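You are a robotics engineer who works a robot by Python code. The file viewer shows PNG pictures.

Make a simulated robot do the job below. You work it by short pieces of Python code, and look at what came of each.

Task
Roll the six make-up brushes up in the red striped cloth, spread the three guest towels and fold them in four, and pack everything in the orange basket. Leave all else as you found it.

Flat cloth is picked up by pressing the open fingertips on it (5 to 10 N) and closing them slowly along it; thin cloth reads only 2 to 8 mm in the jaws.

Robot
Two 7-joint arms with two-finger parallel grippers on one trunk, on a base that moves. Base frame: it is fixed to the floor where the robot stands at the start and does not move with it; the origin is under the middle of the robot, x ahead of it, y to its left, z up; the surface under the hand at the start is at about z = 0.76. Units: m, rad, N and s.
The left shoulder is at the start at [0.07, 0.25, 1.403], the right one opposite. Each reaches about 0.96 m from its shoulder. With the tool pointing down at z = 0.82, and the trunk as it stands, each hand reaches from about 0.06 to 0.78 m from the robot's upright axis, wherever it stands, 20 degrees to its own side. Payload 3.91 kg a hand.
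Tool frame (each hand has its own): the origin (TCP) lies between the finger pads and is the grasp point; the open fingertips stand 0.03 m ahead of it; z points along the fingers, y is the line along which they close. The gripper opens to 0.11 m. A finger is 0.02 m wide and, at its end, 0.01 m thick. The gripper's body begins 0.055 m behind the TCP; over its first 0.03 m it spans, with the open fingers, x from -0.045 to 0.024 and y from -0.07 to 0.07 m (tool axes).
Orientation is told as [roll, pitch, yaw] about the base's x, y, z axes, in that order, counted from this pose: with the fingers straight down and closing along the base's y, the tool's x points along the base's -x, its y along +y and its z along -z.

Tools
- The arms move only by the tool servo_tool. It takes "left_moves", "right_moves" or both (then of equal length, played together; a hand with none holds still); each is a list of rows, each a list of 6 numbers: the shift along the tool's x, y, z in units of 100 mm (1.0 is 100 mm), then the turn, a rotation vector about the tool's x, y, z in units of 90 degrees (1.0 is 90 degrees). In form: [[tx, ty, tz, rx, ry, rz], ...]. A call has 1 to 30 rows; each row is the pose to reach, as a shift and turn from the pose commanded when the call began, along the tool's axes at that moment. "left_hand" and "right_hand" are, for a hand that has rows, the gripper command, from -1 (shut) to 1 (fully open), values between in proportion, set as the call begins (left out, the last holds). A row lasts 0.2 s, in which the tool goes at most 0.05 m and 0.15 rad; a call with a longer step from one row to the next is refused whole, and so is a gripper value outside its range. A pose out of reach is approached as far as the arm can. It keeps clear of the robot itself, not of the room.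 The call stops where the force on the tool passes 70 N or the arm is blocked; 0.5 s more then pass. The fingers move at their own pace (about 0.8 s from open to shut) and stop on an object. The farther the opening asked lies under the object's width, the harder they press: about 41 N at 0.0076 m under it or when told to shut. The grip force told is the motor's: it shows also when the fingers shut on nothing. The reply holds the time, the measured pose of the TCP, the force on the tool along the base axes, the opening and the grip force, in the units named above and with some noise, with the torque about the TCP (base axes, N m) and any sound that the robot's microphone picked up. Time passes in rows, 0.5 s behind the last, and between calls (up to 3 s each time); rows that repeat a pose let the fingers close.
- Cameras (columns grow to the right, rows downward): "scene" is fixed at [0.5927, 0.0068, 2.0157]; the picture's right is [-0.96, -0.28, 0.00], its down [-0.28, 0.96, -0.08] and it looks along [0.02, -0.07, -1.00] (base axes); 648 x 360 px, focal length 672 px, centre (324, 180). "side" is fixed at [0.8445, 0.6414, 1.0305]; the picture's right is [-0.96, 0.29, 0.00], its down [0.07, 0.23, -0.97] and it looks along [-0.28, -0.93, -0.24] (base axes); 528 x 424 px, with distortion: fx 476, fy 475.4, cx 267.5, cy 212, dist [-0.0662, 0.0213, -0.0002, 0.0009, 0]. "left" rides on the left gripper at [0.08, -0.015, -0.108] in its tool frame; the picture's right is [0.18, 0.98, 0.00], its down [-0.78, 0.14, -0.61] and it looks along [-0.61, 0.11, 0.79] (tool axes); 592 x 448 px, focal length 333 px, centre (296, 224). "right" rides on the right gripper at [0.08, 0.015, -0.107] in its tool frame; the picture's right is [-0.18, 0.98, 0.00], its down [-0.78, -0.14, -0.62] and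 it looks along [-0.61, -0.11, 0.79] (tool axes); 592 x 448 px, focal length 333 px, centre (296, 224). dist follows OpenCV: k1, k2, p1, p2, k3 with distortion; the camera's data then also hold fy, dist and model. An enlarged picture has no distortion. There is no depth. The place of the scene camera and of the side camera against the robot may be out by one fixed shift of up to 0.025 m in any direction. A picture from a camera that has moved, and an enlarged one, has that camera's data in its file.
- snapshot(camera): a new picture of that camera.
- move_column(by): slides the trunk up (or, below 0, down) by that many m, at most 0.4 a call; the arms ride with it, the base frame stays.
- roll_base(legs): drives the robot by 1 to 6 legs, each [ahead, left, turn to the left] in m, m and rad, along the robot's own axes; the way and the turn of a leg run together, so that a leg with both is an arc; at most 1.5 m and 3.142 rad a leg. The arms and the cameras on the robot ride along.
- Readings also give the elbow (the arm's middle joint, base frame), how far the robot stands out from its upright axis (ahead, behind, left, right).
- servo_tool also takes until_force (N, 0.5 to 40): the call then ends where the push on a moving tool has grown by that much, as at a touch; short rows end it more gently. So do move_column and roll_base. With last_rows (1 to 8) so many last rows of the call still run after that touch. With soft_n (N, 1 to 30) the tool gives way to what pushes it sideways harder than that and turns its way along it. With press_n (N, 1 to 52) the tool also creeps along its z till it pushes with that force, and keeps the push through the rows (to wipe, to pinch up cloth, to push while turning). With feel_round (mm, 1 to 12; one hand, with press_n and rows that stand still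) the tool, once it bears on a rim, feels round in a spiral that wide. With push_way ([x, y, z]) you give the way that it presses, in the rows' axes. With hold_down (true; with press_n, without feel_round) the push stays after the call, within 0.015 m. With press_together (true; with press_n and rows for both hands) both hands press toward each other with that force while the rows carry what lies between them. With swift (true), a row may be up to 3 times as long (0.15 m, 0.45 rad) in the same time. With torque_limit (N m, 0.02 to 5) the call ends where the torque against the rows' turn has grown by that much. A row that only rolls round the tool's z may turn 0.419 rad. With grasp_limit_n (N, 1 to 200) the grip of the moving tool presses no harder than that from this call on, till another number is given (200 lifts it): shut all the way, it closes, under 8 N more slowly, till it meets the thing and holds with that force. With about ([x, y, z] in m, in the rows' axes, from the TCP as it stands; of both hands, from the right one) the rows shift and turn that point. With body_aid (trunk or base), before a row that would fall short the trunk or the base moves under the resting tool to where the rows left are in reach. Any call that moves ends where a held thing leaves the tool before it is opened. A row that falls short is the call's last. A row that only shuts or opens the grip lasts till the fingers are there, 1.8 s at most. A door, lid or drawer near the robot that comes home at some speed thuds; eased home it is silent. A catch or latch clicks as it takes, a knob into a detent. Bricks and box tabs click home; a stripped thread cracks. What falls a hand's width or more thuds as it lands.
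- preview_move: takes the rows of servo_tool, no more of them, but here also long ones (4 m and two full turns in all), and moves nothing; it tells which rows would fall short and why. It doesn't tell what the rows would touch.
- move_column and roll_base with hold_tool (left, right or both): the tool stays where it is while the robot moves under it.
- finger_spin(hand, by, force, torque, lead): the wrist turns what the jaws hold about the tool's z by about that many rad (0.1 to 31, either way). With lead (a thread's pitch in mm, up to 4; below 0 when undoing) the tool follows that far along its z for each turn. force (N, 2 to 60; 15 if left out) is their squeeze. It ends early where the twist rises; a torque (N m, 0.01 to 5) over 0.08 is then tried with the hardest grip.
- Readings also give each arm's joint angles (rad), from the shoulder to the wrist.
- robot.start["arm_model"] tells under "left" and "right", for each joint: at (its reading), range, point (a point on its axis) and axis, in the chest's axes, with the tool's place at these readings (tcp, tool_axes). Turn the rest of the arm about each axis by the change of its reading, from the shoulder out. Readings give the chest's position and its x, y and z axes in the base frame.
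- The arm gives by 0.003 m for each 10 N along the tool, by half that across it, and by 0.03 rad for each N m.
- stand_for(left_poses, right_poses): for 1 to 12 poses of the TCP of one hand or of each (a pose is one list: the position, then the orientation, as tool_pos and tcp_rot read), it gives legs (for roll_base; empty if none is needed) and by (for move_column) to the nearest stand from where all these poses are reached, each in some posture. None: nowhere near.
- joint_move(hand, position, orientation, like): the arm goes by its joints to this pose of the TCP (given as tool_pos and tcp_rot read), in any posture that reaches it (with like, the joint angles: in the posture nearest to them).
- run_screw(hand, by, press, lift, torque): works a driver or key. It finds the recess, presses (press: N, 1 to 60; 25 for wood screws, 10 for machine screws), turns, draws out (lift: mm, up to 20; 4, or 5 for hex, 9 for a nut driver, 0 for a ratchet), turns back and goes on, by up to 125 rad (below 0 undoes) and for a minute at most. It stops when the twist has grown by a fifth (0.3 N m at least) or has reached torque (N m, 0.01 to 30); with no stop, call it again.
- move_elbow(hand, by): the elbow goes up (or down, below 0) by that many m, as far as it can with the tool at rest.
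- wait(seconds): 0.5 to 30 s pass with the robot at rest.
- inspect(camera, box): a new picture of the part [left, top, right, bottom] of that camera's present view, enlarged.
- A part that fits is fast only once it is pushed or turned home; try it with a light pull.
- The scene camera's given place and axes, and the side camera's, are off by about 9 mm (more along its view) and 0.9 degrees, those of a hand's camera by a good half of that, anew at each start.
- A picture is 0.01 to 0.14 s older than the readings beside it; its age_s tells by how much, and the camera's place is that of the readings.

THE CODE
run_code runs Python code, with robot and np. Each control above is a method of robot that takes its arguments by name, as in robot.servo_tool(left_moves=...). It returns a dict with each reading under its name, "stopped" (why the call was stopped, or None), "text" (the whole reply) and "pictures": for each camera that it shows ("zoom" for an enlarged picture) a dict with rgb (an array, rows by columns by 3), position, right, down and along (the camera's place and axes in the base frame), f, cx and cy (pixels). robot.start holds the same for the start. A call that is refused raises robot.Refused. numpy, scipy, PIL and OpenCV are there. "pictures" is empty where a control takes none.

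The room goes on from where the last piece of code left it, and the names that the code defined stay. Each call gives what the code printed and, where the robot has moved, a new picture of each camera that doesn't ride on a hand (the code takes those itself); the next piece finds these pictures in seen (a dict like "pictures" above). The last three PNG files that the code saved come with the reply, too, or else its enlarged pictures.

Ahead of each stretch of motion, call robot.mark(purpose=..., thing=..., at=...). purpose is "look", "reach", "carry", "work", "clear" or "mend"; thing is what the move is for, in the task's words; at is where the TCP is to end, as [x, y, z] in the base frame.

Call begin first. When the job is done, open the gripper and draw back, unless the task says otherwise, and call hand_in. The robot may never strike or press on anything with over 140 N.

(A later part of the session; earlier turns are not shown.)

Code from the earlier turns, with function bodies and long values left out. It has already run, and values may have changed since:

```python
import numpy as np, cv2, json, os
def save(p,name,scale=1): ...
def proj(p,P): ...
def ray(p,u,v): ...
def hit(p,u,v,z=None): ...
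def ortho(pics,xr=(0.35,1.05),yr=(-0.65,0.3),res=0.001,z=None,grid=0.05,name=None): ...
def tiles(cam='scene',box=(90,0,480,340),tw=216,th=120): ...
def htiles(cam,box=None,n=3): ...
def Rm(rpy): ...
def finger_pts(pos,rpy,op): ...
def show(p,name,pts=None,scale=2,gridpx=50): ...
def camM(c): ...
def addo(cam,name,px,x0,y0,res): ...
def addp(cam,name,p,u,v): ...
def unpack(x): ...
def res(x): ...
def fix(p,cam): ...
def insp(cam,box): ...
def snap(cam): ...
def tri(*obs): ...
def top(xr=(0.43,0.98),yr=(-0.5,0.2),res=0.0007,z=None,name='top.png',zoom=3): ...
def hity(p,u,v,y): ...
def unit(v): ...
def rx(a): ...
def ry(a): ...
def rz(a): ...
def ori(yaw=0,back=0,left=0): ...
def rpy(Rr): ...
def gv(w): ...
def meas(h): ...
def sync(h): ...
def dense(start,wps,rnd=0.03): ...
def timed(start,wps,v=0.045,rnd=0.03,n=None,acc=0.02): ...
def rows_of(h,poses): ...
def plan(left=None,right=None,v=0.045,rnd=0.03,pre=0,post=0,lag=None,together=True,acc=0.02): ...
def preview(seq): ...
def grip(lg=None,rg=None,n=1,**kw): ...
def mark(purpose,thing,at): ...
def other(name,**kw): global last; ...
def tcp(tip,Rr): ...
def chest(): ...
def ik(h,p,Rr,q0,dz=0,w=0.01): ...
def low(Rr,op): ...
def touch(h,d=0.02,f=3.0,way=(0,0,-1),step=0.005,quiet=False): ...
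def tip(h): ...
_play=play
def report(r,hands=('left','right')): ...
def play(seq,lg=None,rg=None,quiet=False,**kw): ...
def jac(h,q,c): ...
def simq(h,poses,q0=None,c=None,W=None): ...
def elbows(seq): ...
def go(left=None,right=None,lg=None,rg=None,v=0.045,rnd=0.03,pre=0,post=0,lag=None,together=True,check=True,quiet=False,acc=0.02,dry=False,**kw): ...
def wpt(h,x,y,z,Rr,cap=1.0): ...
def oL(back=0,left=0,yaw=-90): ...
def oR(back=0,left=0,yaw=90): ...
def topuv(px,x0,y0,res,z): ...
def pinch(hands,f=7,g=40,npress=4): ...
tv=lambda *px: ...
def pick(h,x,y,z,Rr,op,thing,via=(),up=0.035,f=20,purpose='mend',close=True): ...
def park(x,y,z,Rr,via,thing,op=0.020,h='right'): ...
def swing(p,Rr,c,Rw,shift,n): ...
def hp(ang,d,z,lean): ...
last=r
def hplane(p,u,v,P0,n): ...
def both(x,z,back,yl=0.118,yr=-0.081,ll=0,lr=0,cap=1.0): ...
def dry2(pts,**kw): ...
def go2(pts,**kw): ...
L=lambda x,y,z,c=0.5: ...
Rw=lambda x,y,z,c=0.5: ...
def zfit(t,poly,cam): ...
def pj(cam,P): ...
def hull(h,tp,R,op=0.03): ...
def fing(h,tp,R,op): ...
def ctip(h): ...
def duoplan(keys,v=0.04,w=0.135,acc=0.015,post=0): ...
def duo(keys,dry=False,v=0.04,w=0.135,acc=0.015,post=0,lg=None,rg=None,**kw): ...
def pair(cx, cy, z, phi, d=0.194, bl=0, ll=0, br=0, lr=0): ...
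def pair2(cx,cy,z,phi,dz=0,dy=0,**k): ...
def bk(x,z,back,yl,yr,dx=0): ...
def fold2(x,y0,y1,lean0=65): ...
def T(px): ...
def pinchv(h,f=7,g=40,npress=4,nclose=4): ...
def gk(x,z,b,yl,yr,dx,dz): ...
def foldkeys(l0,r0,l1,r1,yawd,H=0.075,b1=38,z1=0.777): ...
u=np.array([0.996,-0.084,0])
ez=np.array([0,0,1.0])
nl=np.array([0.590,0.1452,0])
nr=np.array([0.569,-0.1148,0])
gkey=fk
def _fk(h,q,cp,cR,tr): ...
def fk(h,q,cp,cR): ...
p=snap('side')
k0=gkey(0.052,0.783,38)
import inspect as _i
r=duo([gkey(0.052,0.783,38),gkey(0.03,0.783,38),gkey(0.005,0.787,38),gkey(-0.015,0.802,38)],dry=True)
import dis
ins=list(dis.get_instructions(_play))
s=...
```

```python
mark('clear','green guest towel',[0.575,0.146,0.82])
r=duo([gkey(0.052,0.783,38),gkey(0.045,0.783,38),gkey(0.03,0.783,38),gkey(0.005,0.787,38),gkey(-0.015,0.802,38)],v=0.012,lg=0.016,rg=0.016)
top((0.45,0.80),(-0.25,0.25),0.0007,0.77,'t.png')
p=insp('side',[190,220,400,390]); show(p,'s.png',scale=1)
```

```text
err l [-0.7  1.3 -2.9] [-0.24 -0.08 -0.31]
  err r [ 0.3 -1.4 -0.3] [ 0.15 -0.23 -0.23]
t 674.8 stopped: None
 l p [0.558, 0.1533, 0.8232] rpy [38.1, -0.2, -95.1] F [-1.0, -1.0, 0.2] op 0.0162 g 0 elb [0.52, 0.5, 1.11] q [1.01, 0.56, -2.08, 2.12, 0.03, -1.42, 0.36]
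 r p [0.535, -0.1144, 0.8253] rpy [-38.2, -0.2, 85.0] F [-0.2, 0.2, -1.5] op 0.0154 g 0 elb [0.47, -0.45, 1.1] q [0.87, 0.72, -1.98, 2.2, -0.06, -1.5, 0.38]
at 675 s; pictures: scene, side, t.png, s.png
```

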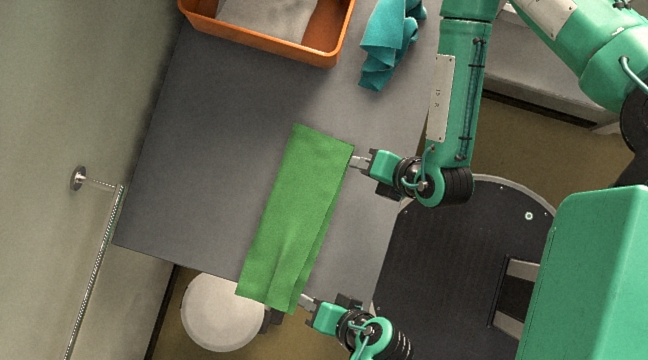

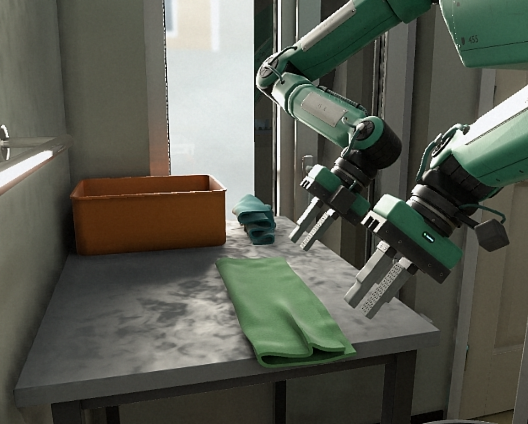

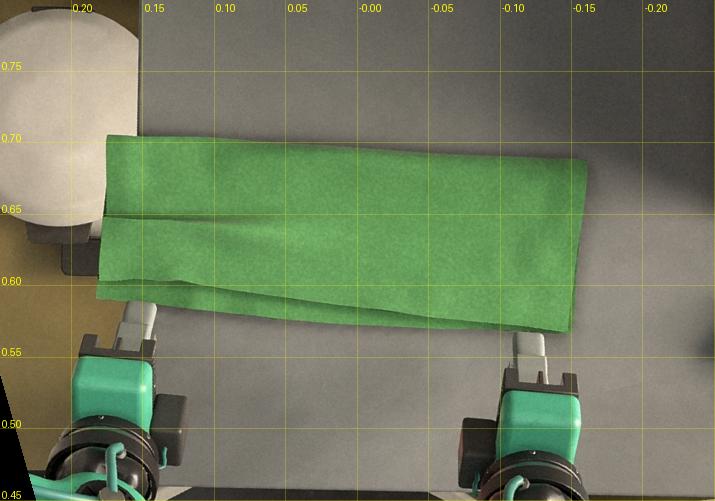

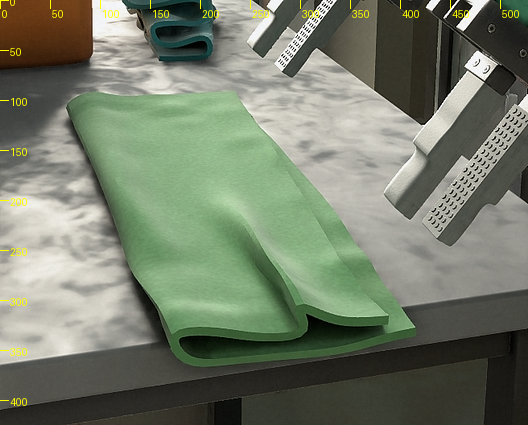

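```python
RF=rz(-3.5)@ori(0,0,65)
R0l=rz(-4.8)@oL(38,0)
from scipy.spatial.transform import Rotation as Rot, Slerp
def mix(Ra,Rb,t): return Slerp([0,1],Rot.from_matrix([Ra,Rb]))(t).as_matrix()
L=[wpt('left',0.575,0.19,0.835,mix(R0l,RF,0.3)),wpt('left',0.635,0.235,0.815,mix(R0l,RF,0.8)),wpt('left',0.667,0.21,0.788,RF),wpt('left',0.6656,0.187,0.764,RF)]
Rr=[wpt('right',0.50,-0.14,0.835,mix(rz(-4.8)@oR(38,0),ori(0,0,15),0.4)),wpt('right',0.45,-0.18,0.83,ori(0,0,15))]
r=go(left=L,right=Rr,dry=True)
print(hull('left',np.array([0.649,-0.138,0.784]),rz(-5)@ori(0,0,-10)))
print(hull('right',np.array([0.45,-0.18,0.83]),ori(0,0,15)))
```

```text
19 every row is in reach {'left': {'ymin': np.float64(0.504), 'ymax': np.float64(0.619), 'zmin': np.float64(1.079), 'end': array([0.44, 0.56, 1.08]), 'q': array([ 0.74,  0.76, -1.48,  1.29,  2.58, -0.84, -0.45]), 'margin': array([1.82, 0.98, 0.5 , 0.34, 0.28, 0.61, 2.55])}, 'right': {'ymin': np.float64(-0.486), 'ymax': np.float64(-0.451), 'zmin': np.float64(1.057), 'end': array([ 0.37, -0.49,  1.06]), 'q': array([ 0.5 ,  0.84, -1.35,  2.31,  0.61, -1.83,  1.38]), 'margin': array([1.66, 1.13, 0.59, 0.2 , 2.25, 0.15, 1.62])}}
[[ 0.6715912  -0.22399282  0.85555329]
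 [ 0.6707588  -0.23350713  0.90971771]
 [ 0.68360763 -0.08664438  0.87986403]
 [ 0.68277524 -0.09615869  0.93402846]
 [ 0.61779668 -0.21928641  0.85555329]
 [ 0.61696429 -0.22880072  0.90971771]
 [ 0.62981312 -0.08193797  0.87986403]
 [ 0.62898072 -0.09145228  0.93402846]
 [ 0.69381429 -0.17650861  0.8642357 ]
 [ 0.69298189 -0.18602292  0.91840012]
 [ 0.69724755 -0.1372662   0.87118162]
 [ 0.69641516 -0.14678051  0.92534605]
 [ 0.53932722 -0.18682577  0.92402116]
 [ 0.5595992  -0.18459017  0.90137058]
 [ 0.55891815 -0.19237461  0.94568693]
 [ 0.54241716 -0.1515076   0.93027249]
 [ 0.56268914 -0.14927201  0.90762191]
 [ 0.56200809 -0.15705644  0.95193826]
 [ 0.59646607 -0.16477994  0.9612654 ]
 [ 0.59495262 -0.18207868  1.05974617]
 [ 0.61408961 -0.13137059  0.96740479]
 [ 0.61257616 -0.14866933  1.06588556]
 [ 0.65056738 -0.12008472  0.9699478 ]
 [ 0.64905394 -0.13738346  1.06842858]
 [ 0.68453121 -0.13753343  0.96740479]
 [ 0.68301777 -0.15483217  1.06588556]
 [ 0.69608554 -0.17349552  0.9612654 ]
 [ 0.69457209 -0.19079426  1.05974617]
 [ 0.678462   -0.20690487  0.95512601]
 [ 0.67694855 -0.22420361  1.05360678]
 [ 0.64198422 -0.21819074  0.95258299]
 [ 0.64047078 -0.23548948  1.05106376]
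 [ 0.60802039 -0.20074203  0.95512601]
 [ 0.60650695 -0.21804077  1.05360678]
 [ 0.65664449 -0.16536018  0.7793115 ]
 [ 0.6367206  -0.16361707  0.7793115 ]
 [ 0.6612794  -0.11238293  0.7886885 ]
 [ 0.64135551 -0.11063982  0.7886885 ]]
[[ 0.48       -0.22561519  0.93022103]
 [ 0.48       -0.21138014  0.98334695]
 [ 0.48       -0.09038557  0.89398636]
 [ 0.48       -0.07615053  0.94711228]
 [ 0.426      -0.22561519  0.93022103]
 [ 0.426      -0.21138014  0.98334695]
 [ 0.426      -0.09038557  0.89398636]
 [ 0.426      -0.07615053  0.94711228]
 [ 0.498      -0.1773189   0.91728008]
 [ 0.498      -0.16308385  0.970406  ]
 [ 0.498      -0.13868186  0.90692731]
 [ 0.498      -0.12444682  0.96005323]
 [ 0.345      -0.14459256  0.97373348]
 [ 0.365      -0.1505454   0.95151719]
 [ 0.365      -0.13889854  0.99498385]
 [ 0.345      -0.10981923  0.96441599]
 [ 0.365      -0.11577207  0.9421997 ]
 [ 0.365      -0.10412521  0.98566636]
 [ 0.4        -0.13341257  1.00386665]
 [ 0.4        -0.10753067  1.10045923]
 [ 0.41464466 -0.09926194  0.99471601]
 [ 0.41464466 -0.07338003  1.0913086 ]
 [ 0.45       -0.08511628  0.9909257 ]
 [ 0.45       -0.05923438  1.08751828]
 [ 0.48535534 -0.09926194  0.99471601]
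 [ 0.48535534 -0.07338003  1.0913086 ]
 [ 0.5        -0.13341257  1.00386665]
 [ 0.5        -0.10753067  1.10045923]
 [ 0.48535534 -0.16756321  1.01301728]
 [ 0.48535534 -0.1416813   1.10960987]
 [ 0.45       -0.18170886  1.0168076 ]
 [ 0.45       -0.15582696  1.11340018]
 [ 0.41464466 -0.16756321  1.01301728]
 [ 0.41464466 -0.1416813   1.10960987]
 [ 0.46       -0.20608     0.83698811]
 [ 0.44       -0.20608     0.83698811]
 [ 0.46       -0.15392     0.82301189]
 [ 0.44       -0.15392     0.82301189]]
at 675 s; pictures: scene, side
```

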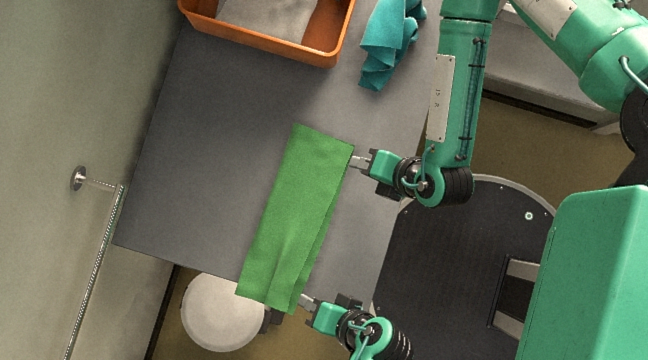

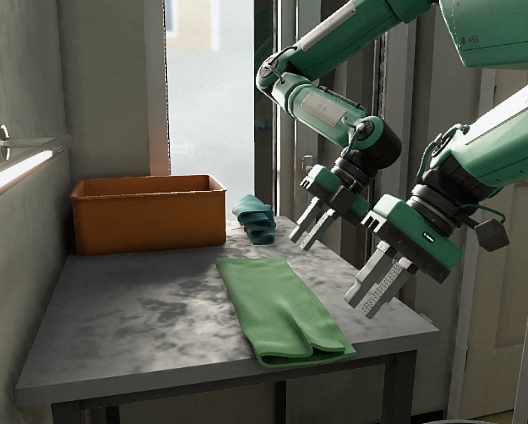

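```python
def arc2(x0,x1,yend,yaw0,yaw1):
    d=yend+0.157
    pts=[(0.156,0.795,60),(0.132,0.84,50),(0.08,0.88,36),(0.01,0.893,20),(-0.07+d*0.6,0.865,5),(-0.118+d,0.818,-5),(-0.133+d,0.80,-8),(-0.138+d,0.784,-10)]
    out=[]
    for y,z,l in pts:
        t=(0.161-y)/(0.161+0.138-d)
        out.append(wpt('left',x0+(x1-x0)*t,y,z,rz(yaw0+(yaw1-yaw0)*t)@ori(0,0,l)))
    return out
A=arc2(0.664,0.650,-0.1565,-3.5,-5)
for end,Re in (((0.45,-0.18,0.83),ori(0,0,15)),((0.47,-0.19,0.83),ori(0,12,15)),((0.47,-0.19,0.83),ori(15,15,15))):
    Rr=[wpt('right',0.51,-0.145,0.835,mix(rz(-4.8)@oR(38,0),Re,0.4)),wpt('right',*end,Re)]
    try:
        r=go(left=L+[wpt('left',0.664,0.161,0.764,RF)]+A,right=Rr,dry=True,together=False,v=0.05)
    except Exception as e: print('ERR',e)
```

```text
29 every row is in reach {'left': {'ymin': np.float64(0.096), 'ymax': np.float64(0.619), 'zmin': np.float64(1.086), 'end': array([0.57, 0.1 , 1.25]), 'q': array([ 1.45, -0.51, -2.48,  0.98,  1.97, -0.99,  1.3 ]), 'margin': array([ 1.19, -0.1 ,  0.09,  0.34,  0.31,  0.61,  1.61])}, 'right': {'ymin': np.float64(-0.486), 'ymax': np.float64(-0.451), 'zmin': np.float64(1.059), 'end': array([ 0.37, -0.49,  1.06]), 'q': array([ 0.51,  0.85, -1.37,  2.31,  0.61, -1.82,  1.39]), 'margin': array([1.67, 1.13, 0.6 , 0.2 , 2.25, 0.16, 1.61])}}
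29 every row is in reach {'left': {'ymin': np.float64(0.096), 'ymax': np.float64(0.619), 'zmin': np.float64(1.086), 'end': array([0.57, 0.1 , 1.25]), 'q': array([ 1.45, -0.51, -2.48,  0.98,  1.97, -0.99,  1.3 ]), 'margin': array([ 1.19, -0.1 ,  0.09,  0.34,  0.31,  0.61,  1.61])}, 'right': {'ymin': np.float64(-0.5), 'ymax': np.float64(-0.452), 'zmin': np.float64(1.07), 'end': array([ 0.37, -0.5 ,  1.07]), 'q': array([ 0.53,  0.9 , -1.46,  2.35,  0.37, -1.75,  1.4 ]), 'margin': array([1.68, 1.13, 0.6 , 0.16, 2.49, 0.23, 1.6 ])}}
29 every row is in reach {'left': {'ymin': np.float64(0.096), 'ymax': np.float64(0.619), 'zmin': np.float64(1.086), 'end': array([0.57, 0.1 , 1.25]), 'q': array([ 1.45, -0.51, -2.48,  0.98,  1.97, -0.99,  1.3 ]), 'margin': array([ 1.19, -0.1 ,  0.09,  0.34,  0.31,  0.61,  1.61])}, 'right': {'ymin': np.float64(-0.502), 'ymax': np.float64(-0.452), 'zmin': np.float64(1.081), 'end': array([ 0.38, -0.5 ,  1.08]), 'q': array([ 0.6 ,  0.9 , -1.57,  2.37,  0.32, -1.72,  1.2 ]), 'margin': array([1.75, 1.13, 0.6 , 0.15, 2.54, 0.27, 1.8 ])}}
at 675 s; pictures: scene, side
```

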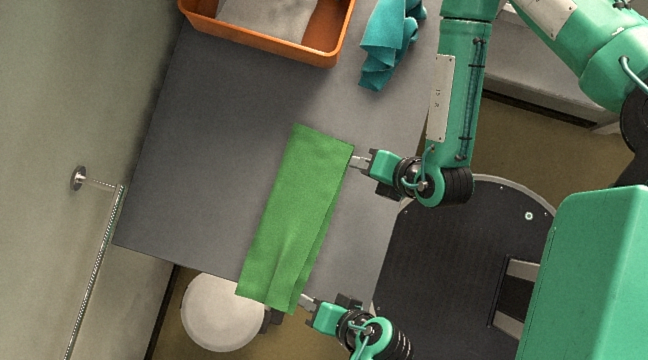

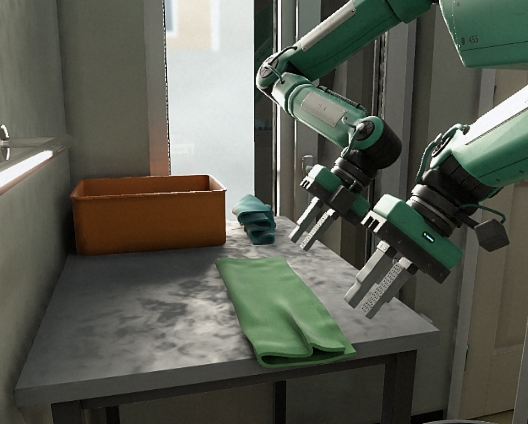

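```python
Re=ori(0,12,15)
Rr=[wpt('right',0.51,-0.145,0.835,mix(rz(-4.8)@oR(38,0),Re,0.4)),wpt('right',0.47,-0.19,0.83,Re)]
mark('reach','green guest towel',[0.665,0.21,0.777])
r=go(left=L,right=Rr,lg=0.046,rg=0.042)
top((0.45,0.80),(-0.25,0.30),0.0007,0.77,'t.png')
p=snap('left'); show(p,'l.png',scale=1.5)
p=insp('side',[190,220,400,390]); show(p,'s.png',scale=1)
```

```text
err l [ 0.2  0.6 -0.8] [-0.31  0.13  0.12]
  err r [-0.5  1.2 -0.8] [-0.2  0.  -0.1]
t 678.9 stopped: None
 l p [0.6695, 0.2187, 0.7764] rpy [-65.3, 0.1, -3.4] F [-0.1, -1.4, 0.4] op 0.0462 g 0 elb [0.42, 0.56, 1.07] q [0.67, 0.76, -1.38, 1.3, 2.49, -0.86, -0.41]
 r p [0.4623, -0.1822, 0.8575] rpy [-15.5, -11.6, 3.1] F [0.4, 0.1, -1.0] op 0.0414 g 0 elb [0.37, -0.5, 1.07] q [0.52, 0.89, -1.47, 2.36, 0.36, -1.76, 1.41]
at 679 s; pictures: scene, side, t.png, l.png, s.png
```

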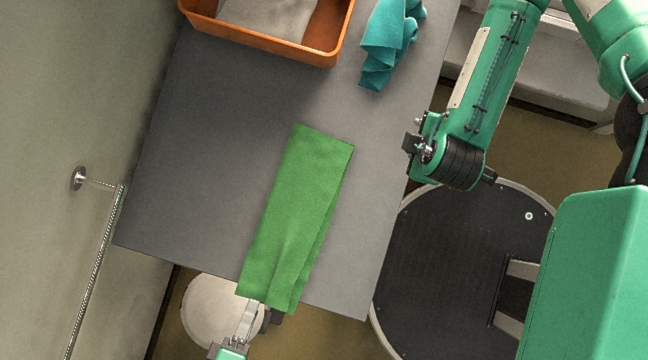

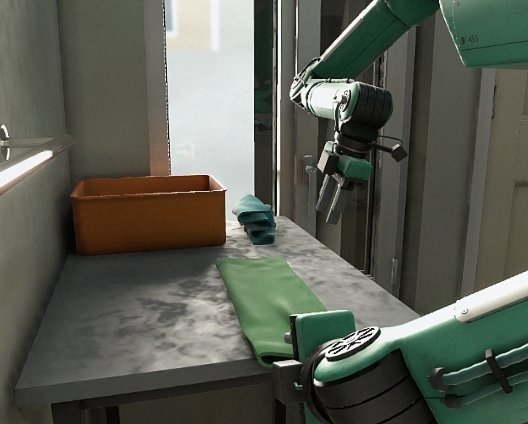

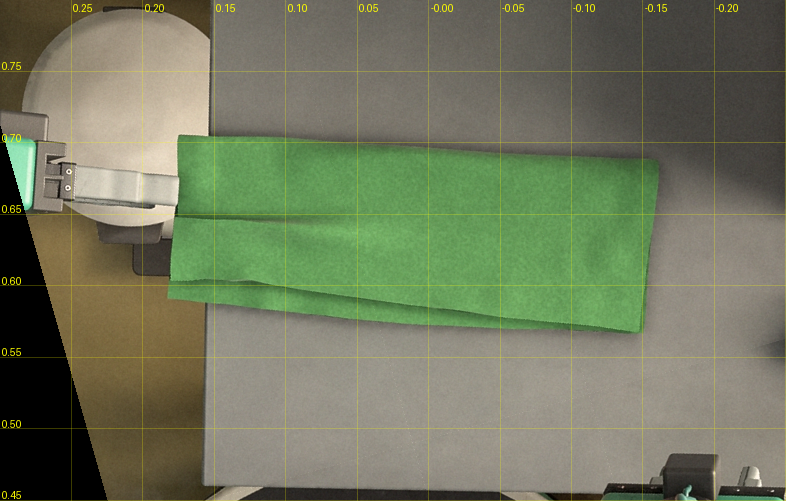

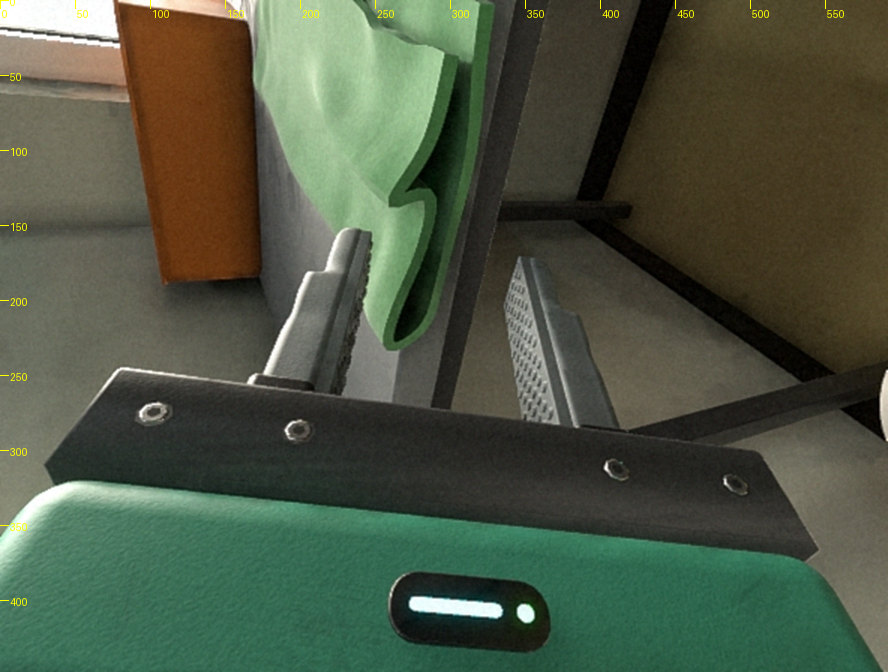

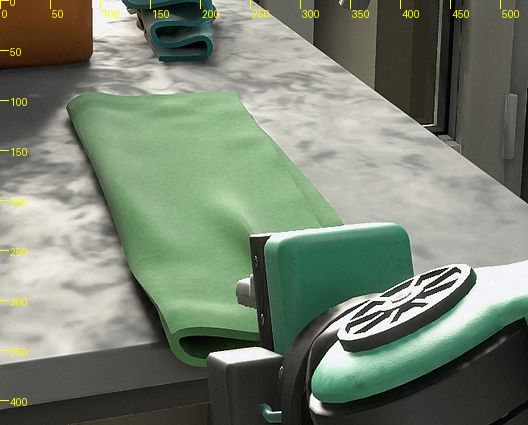

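```python
mark('reach','green guest towel',[0.666,0.188,0.779])
r=go(left=[wpt('left',0.6645,0.161,0.764,RF)],v=0.015,quiet=True)
r=go(left=[wpt('left',0.6645,0.161,0.767,RF)],lg=0,grasp_limit_n=30,post=4)
p=snap('left'); show(p,'l.png',scale=1.5)
top((0.45,0.80),(-0.25,0.30),0.0007,0.77,'t.png')
```

```text
err l [ 0.  -0.1  0.6] [-0.09 -0.11  0.12]
t 681.4 stopped: None
 l p [0.6682, 0.192, 0.7808] rpy [-65.1, -0.1, -3.4] F [0.0, -2.0, 1.0] op 0.0050 g 34 elb [0.43, 0.55, 1.06] q [0.68, 0.73, -1.38, 1.34, 2.45, -0.82, -0.36]
 extra {'left_mean force': [-0.23, -1.38, 0.41], 'right_mean force': [0.38, 0.09, -1.0]}
at 681 s; pictures: scene, side, l.png, t.png
```

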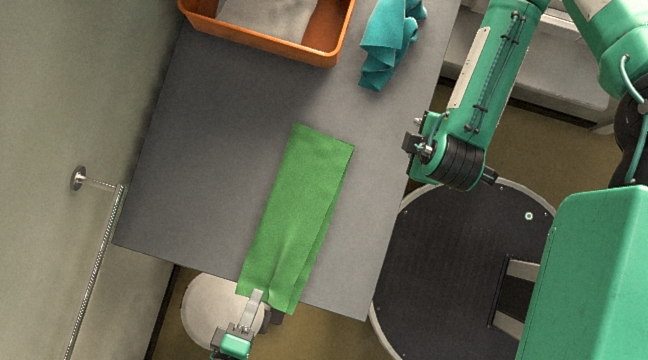

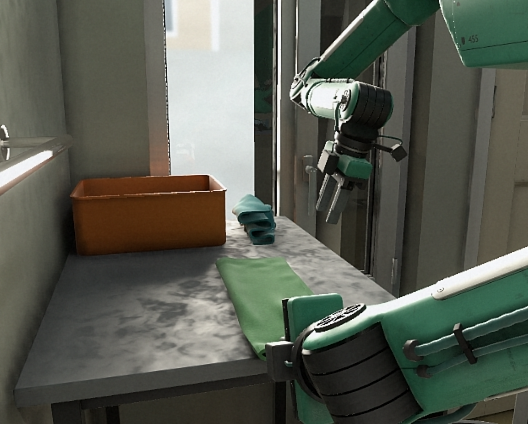

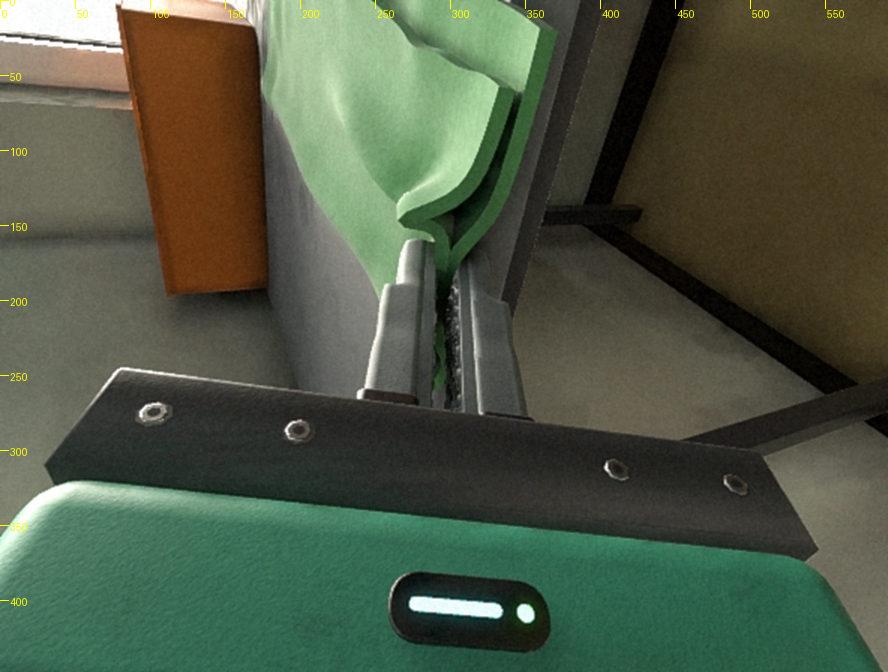

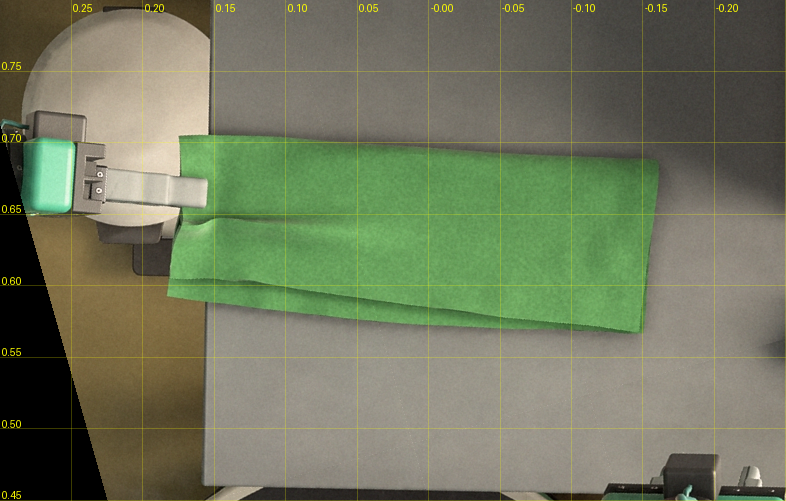

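```python
mark('work','green guest towel',[0.650,-0.138,0.83])
r=go(left=A[:7],v=0.035)
top((0.45,0.80),(-0.25,0.20),0.0006,0.775,'t.png')
p=snap('left'); show(p,'l.png',scale=1.5)
p=insp('side',[170,190,380,360]); show(p,'s.png',scale=1)
```

```text
err l [ 0.  -0.5  1.2] [ 0.03  0.11 -0.01]
t 685.4 stopped: None
 l p [0.6519, -0.1332, 0.8314] rpy [8.0, 0.1, -5.0] F [-0.7, -0.6, -0.2] op 0.0053 g 26 elb [0.59, 0.17, 1.19] q [1.29, -0.29, -2.05, 1.09, 1.47, -1.24, 1.39]
at 685 s; pictures: scene, side, t.png, l.png, s.png
```

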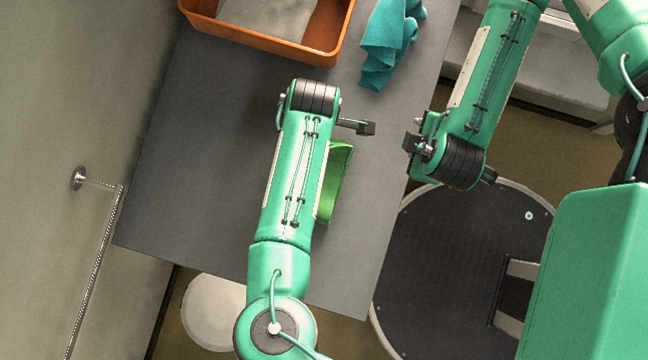

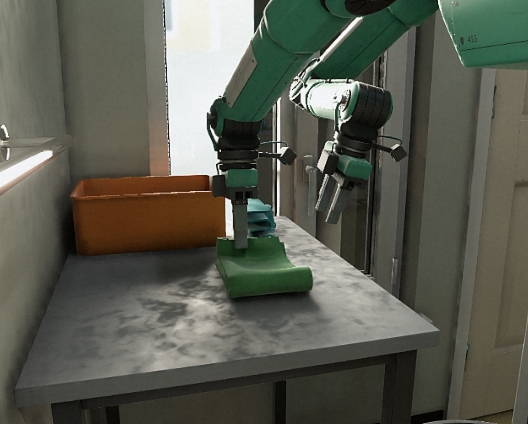

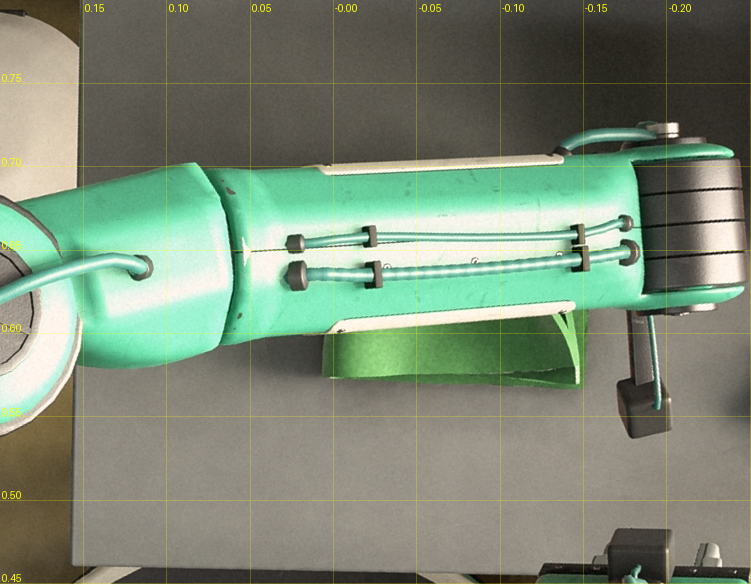

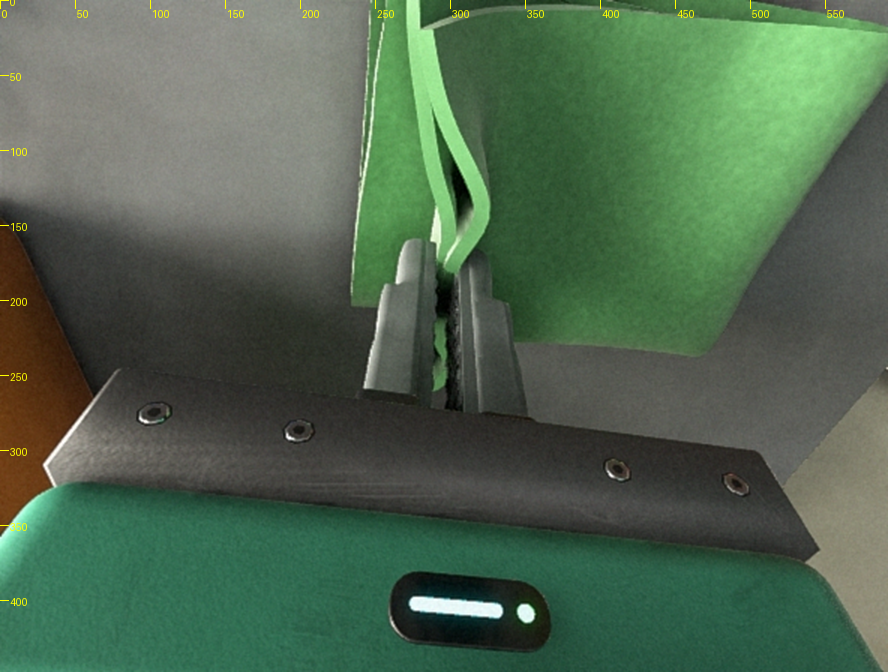

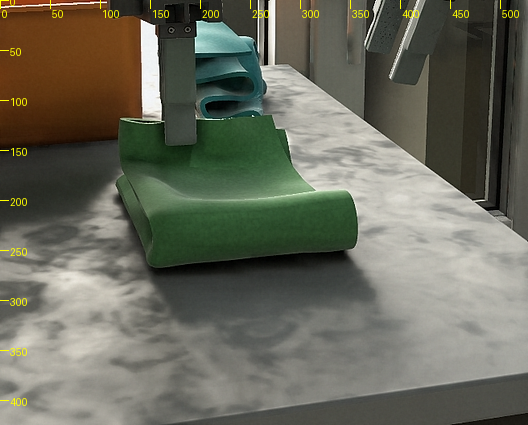

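```python
mark('work','green guest towel',[0.650,-0.142,0.815])
r=go(left=A[7:],v=0.015,quiet=True)
mark('clear','green guest towel',[0.72,0.25,0.92])
Rz_=rz(-5)@ori(0,0,-10)
r=go(left=[wpt('left',0.6485,-0.156,0.792,Rz_),wpt('left',0.648,-0.162,0.835,Rz_)],lg=0.022,pre=1,v=0.02,quiet=True)
p=insp('side',[170,190,380,360]); show(p,'s.png',scale=1)
p=snap('left'); show(p,'l.png',scale=1.5)
p=snap('right'); show(p,'r.png',scale=1.5)
```

```text
at 688 s; pictures: scene, side, s.png, l.png, r.png
```

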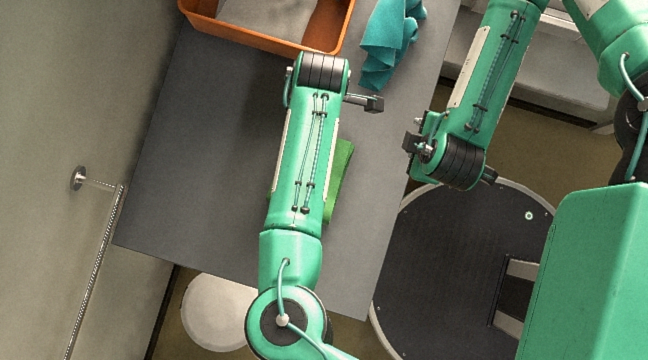

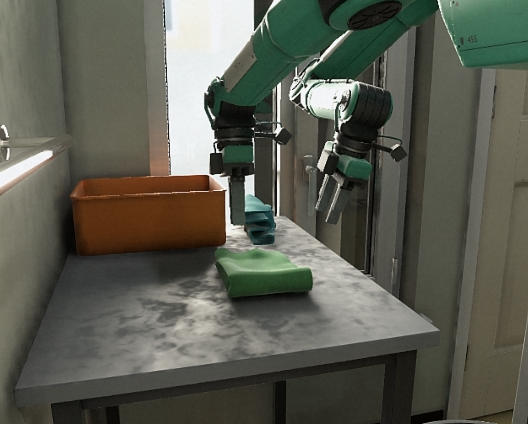

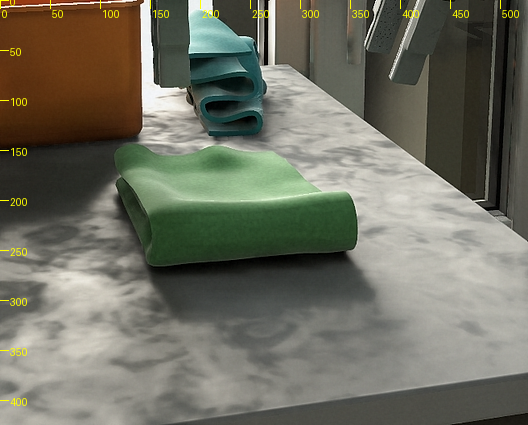

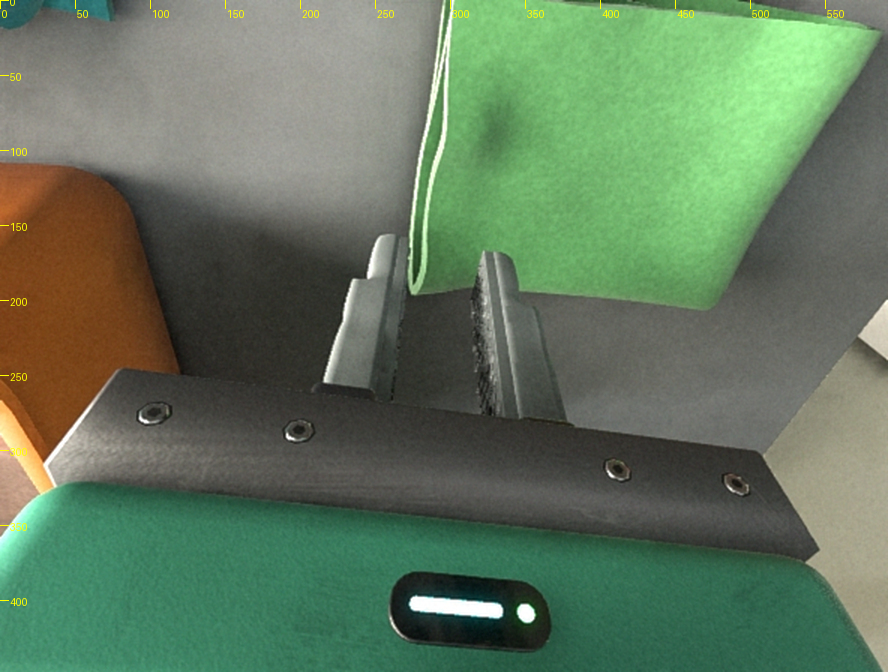

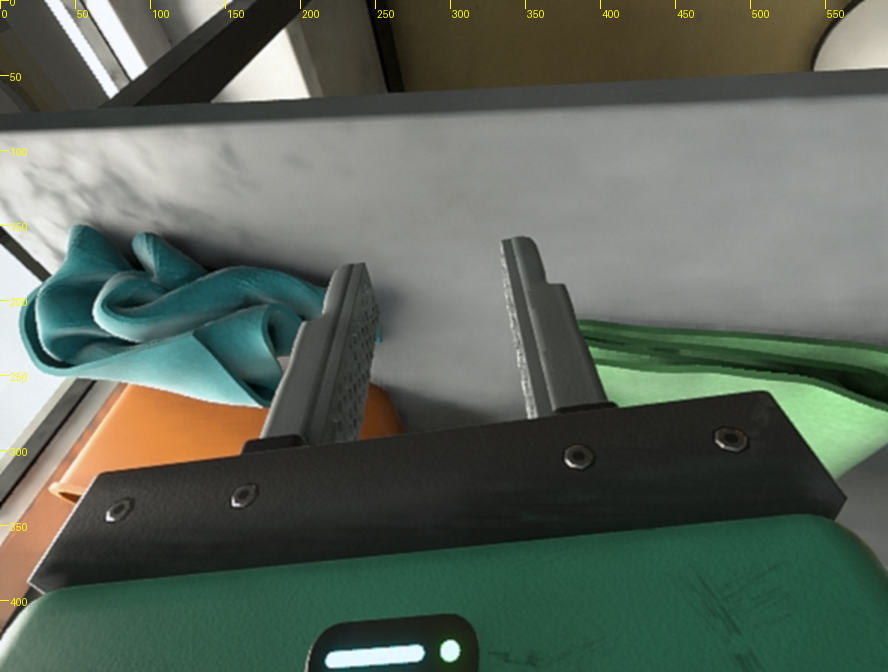

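```python
mark('clear','green guest towel',[0.73,0.27,0.92])
r=go(left=[wpt('left',0.655,-0.13,0.865,rz(-5)@ori(0,0,-5)),wpt('left',0.70,0.10,0.89,ori(0,0,6)),wpt('left',0.73,0.26,0.89,ori(0,0,12))],lg=0.03)
top((0.50,0.75),(-0.20,0.06),0.0003,0.775,'t.png',zoom=4)
p=insp('side',[170,190,380,360]); show(p,'s.png',scale=1)
```

```text
err l [ 0.4  0.3 -1. ] [-0.09  0.11 -0.11]
t 691.2 stopped: None
 l p [0.7324, 0.2705, 0.9188] rpy [-12.1, 0.1, -0.1] F [-0.7, -1.0, 0.2] op 0.0302 g 0 elb [0.51, 0.58, 1.24] q [1.36, 0.82, -1.79, 1.71, 1.5, -1.05, 0.88]
at 691 s; pictures: scene, side, t.png, s.png
```

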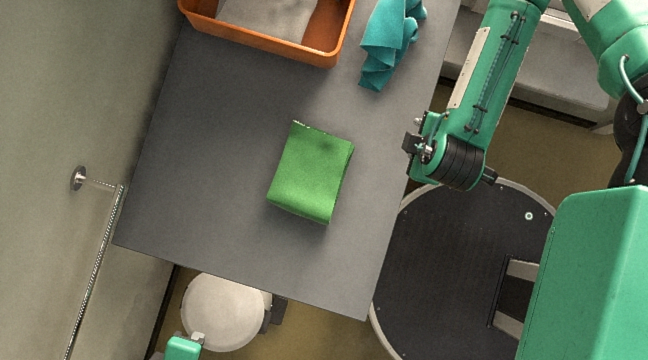

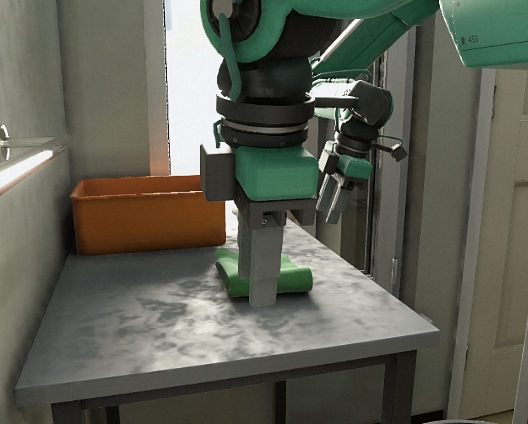

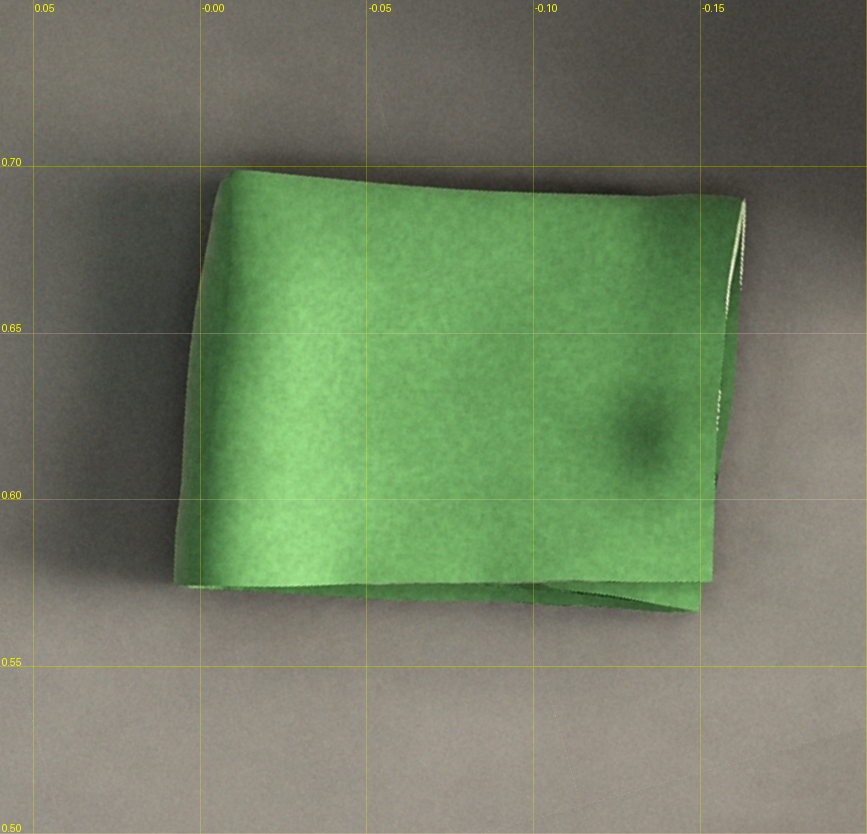

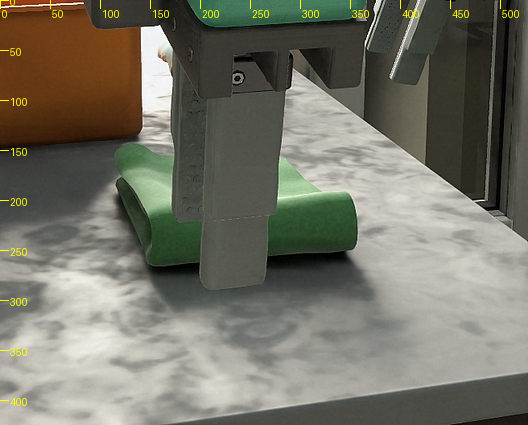

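```python
RS=rz(-4)@ori(0,0,33)
xm,ny=0.636,0.003
mark('reach','green guest towel',[xm,0.003,0.803])
W=[wpt('right',0.55,-0.09,0.865,mix(Re,RS,0.5)),wpt('right',xm+0.0005,ny-0.006,0.83,RS),wpt('right',xm-0.001,ny-0.015,0.80,RS)]
r=go(right=W,rg=0.042,dry=True)
r=go(right=W,rg=0.042)
p=snap('right'); show(p,'r.png',scale=1.5)
p=snap('left'); show(p,'l.png',scale=1.5)
```

```text
9 every row is in reach {'right': {'ymin': np.float64(-0.487), 'ymax': np.float64(-0.237), 'zmin': np.float64(1.022), 'end': array([ 0.51, -0.24,  1.02]), 'q': array([ 0.78,  0.15, -1.39,  1.45,  0.64, -2.06,  1.29]), 'margin': array([ 1.7 ,  0.54,  1.12,  0.18,  2.2 , -0.13,  1.59])}}
  err r [-0.1  0.1  0.5] [-0.    0.    0.22]
t 693.4 stopped: None
 r p [0.635, 0.0034, 0.8257] rpy [-33.0, 0.0, -3.8] F [0.8, 0.2, -1.0] op 0.0414 g 0 elb [0.59, -0.23, 1.14] q [1.16, 0.12, -1.9, 1.47, 1.16, -1.75, 1.57]
at 693 s; pictures: scene, side, r.png, l.png
```

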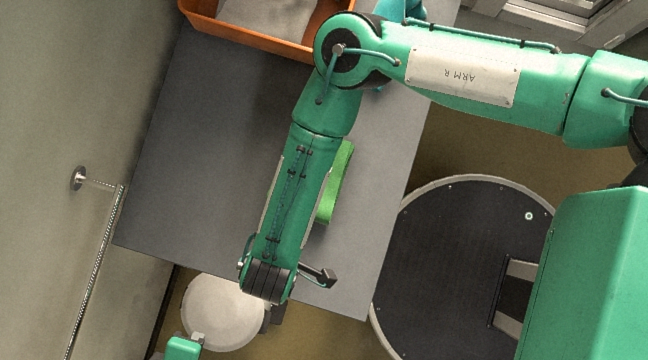

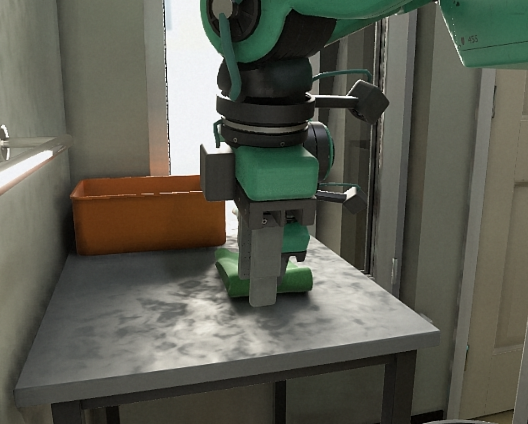

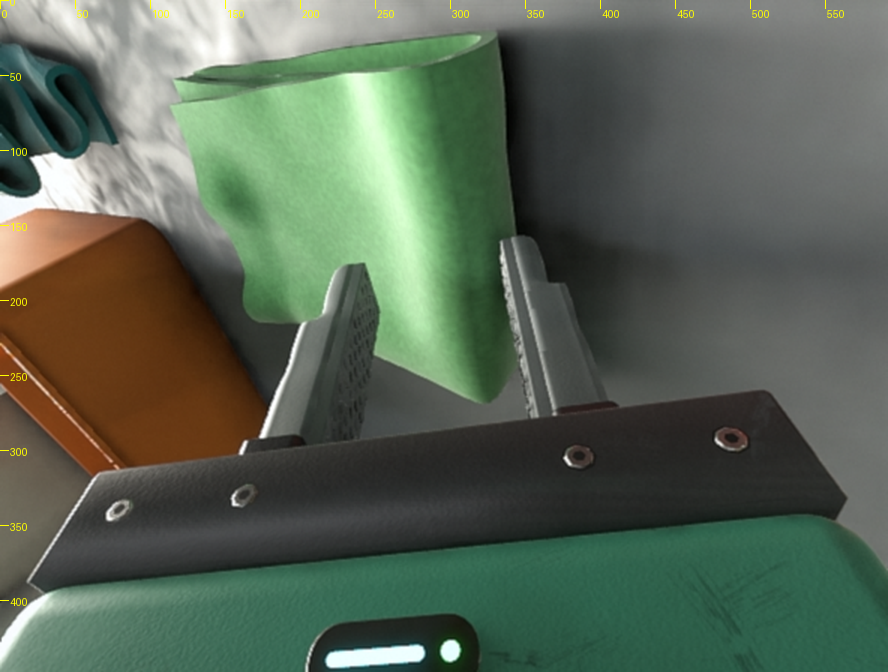

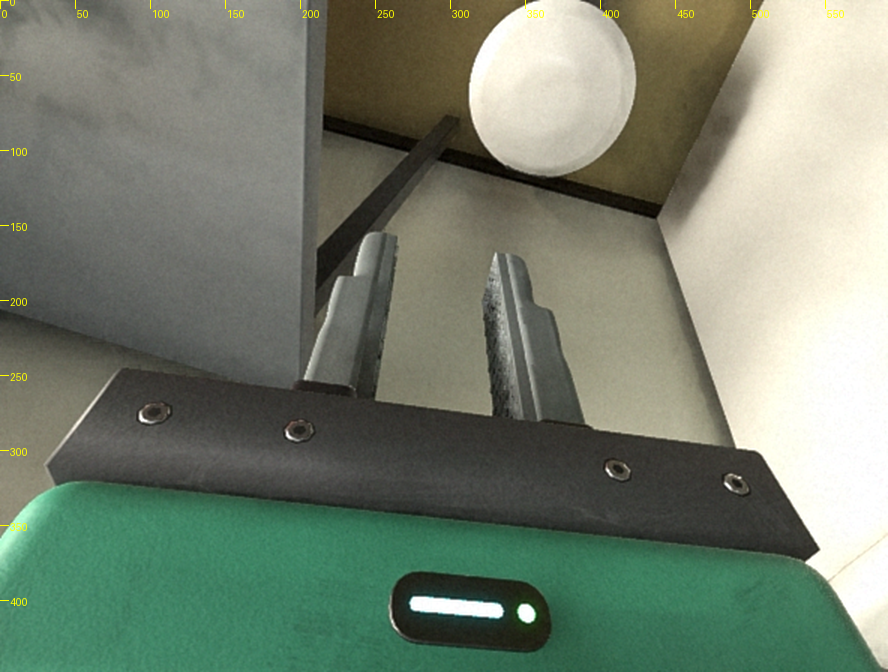

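```python
mark('reach','green guest towel',[xm,-0.003,0.797])
r=go(right=[wpt('right',xm-0.001,ny-0.0135,0.787,RS),wpt('right',xm-0.001,ny-0.016,0.7775,RS)],v=0.012,quiet=True)
r=go(right=[wpt('right',xm-0.0015,ny-0.022,0.772,RS)],v=0.002,rg=0,grasp_limit_n=7,post=3)
r=grip(rg=0,n=2,grasp_limit_n=30)
report(last,('right',))
p=snap('right'); show(p,'r.png',scale=1.5)
```

```text
err r [ 0.7 -1.2  0.1] [-0.18 -0.1   0.1 ]
t 697.0 stopped: None
 r p [0.6353, -0.0049, 0.7973] rpy [-33.2, -0.1, -3.9] F [0.6, 0.8, 0.1] op 0.0179 g 7 elb [0.59, -0.23, 1.12] q [1.12, 0.12, -1.92, 1.42, 1.12, -1.71, 1.54]
 extra {'left_mean force': [-0.55, -0.86, 0.01], 'right_mean force': [0.86, 0.41, -0.2]}
  err r [-0.1  0.4  0.2] [-0.29  0.02  0.1 ]
t 697.9 stopped: None
 r p [0.6352, -0.0045, 0.7975] rpy [-33.3, 0.0, -3.9] F [0.6, 0.5, 1.3] op 0.0123 g 26 elb [0.59, -0.23, 1.12] q [1.12, 0.12, -1.92, 1.42, 1.12, -1.72, 1.54]
 extra {'left_mean force': [-0.58, -0.91, 0.02], 'right_mean force': [0.76, 0.62, 0.69]}
t 697.9 stopped: None
 r p [0.6352, -0.0045, 0.7975] rpy [-33.3, 0.0, -3.9] F [0.6, 0.5, 1.3] op 0.0123 g 26 elb [0.59, -0.23, 1.12] q [1.12, 0.12, -1.92, 1.42, 1.12, -1.72, 1.54]
 extra {'left_mean force': [-0.58, -0.91, 0.02], 'right_mean force': [0.76, 0.62, 0.69]}
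at 698 s; pictures: scene, side, r.png
```

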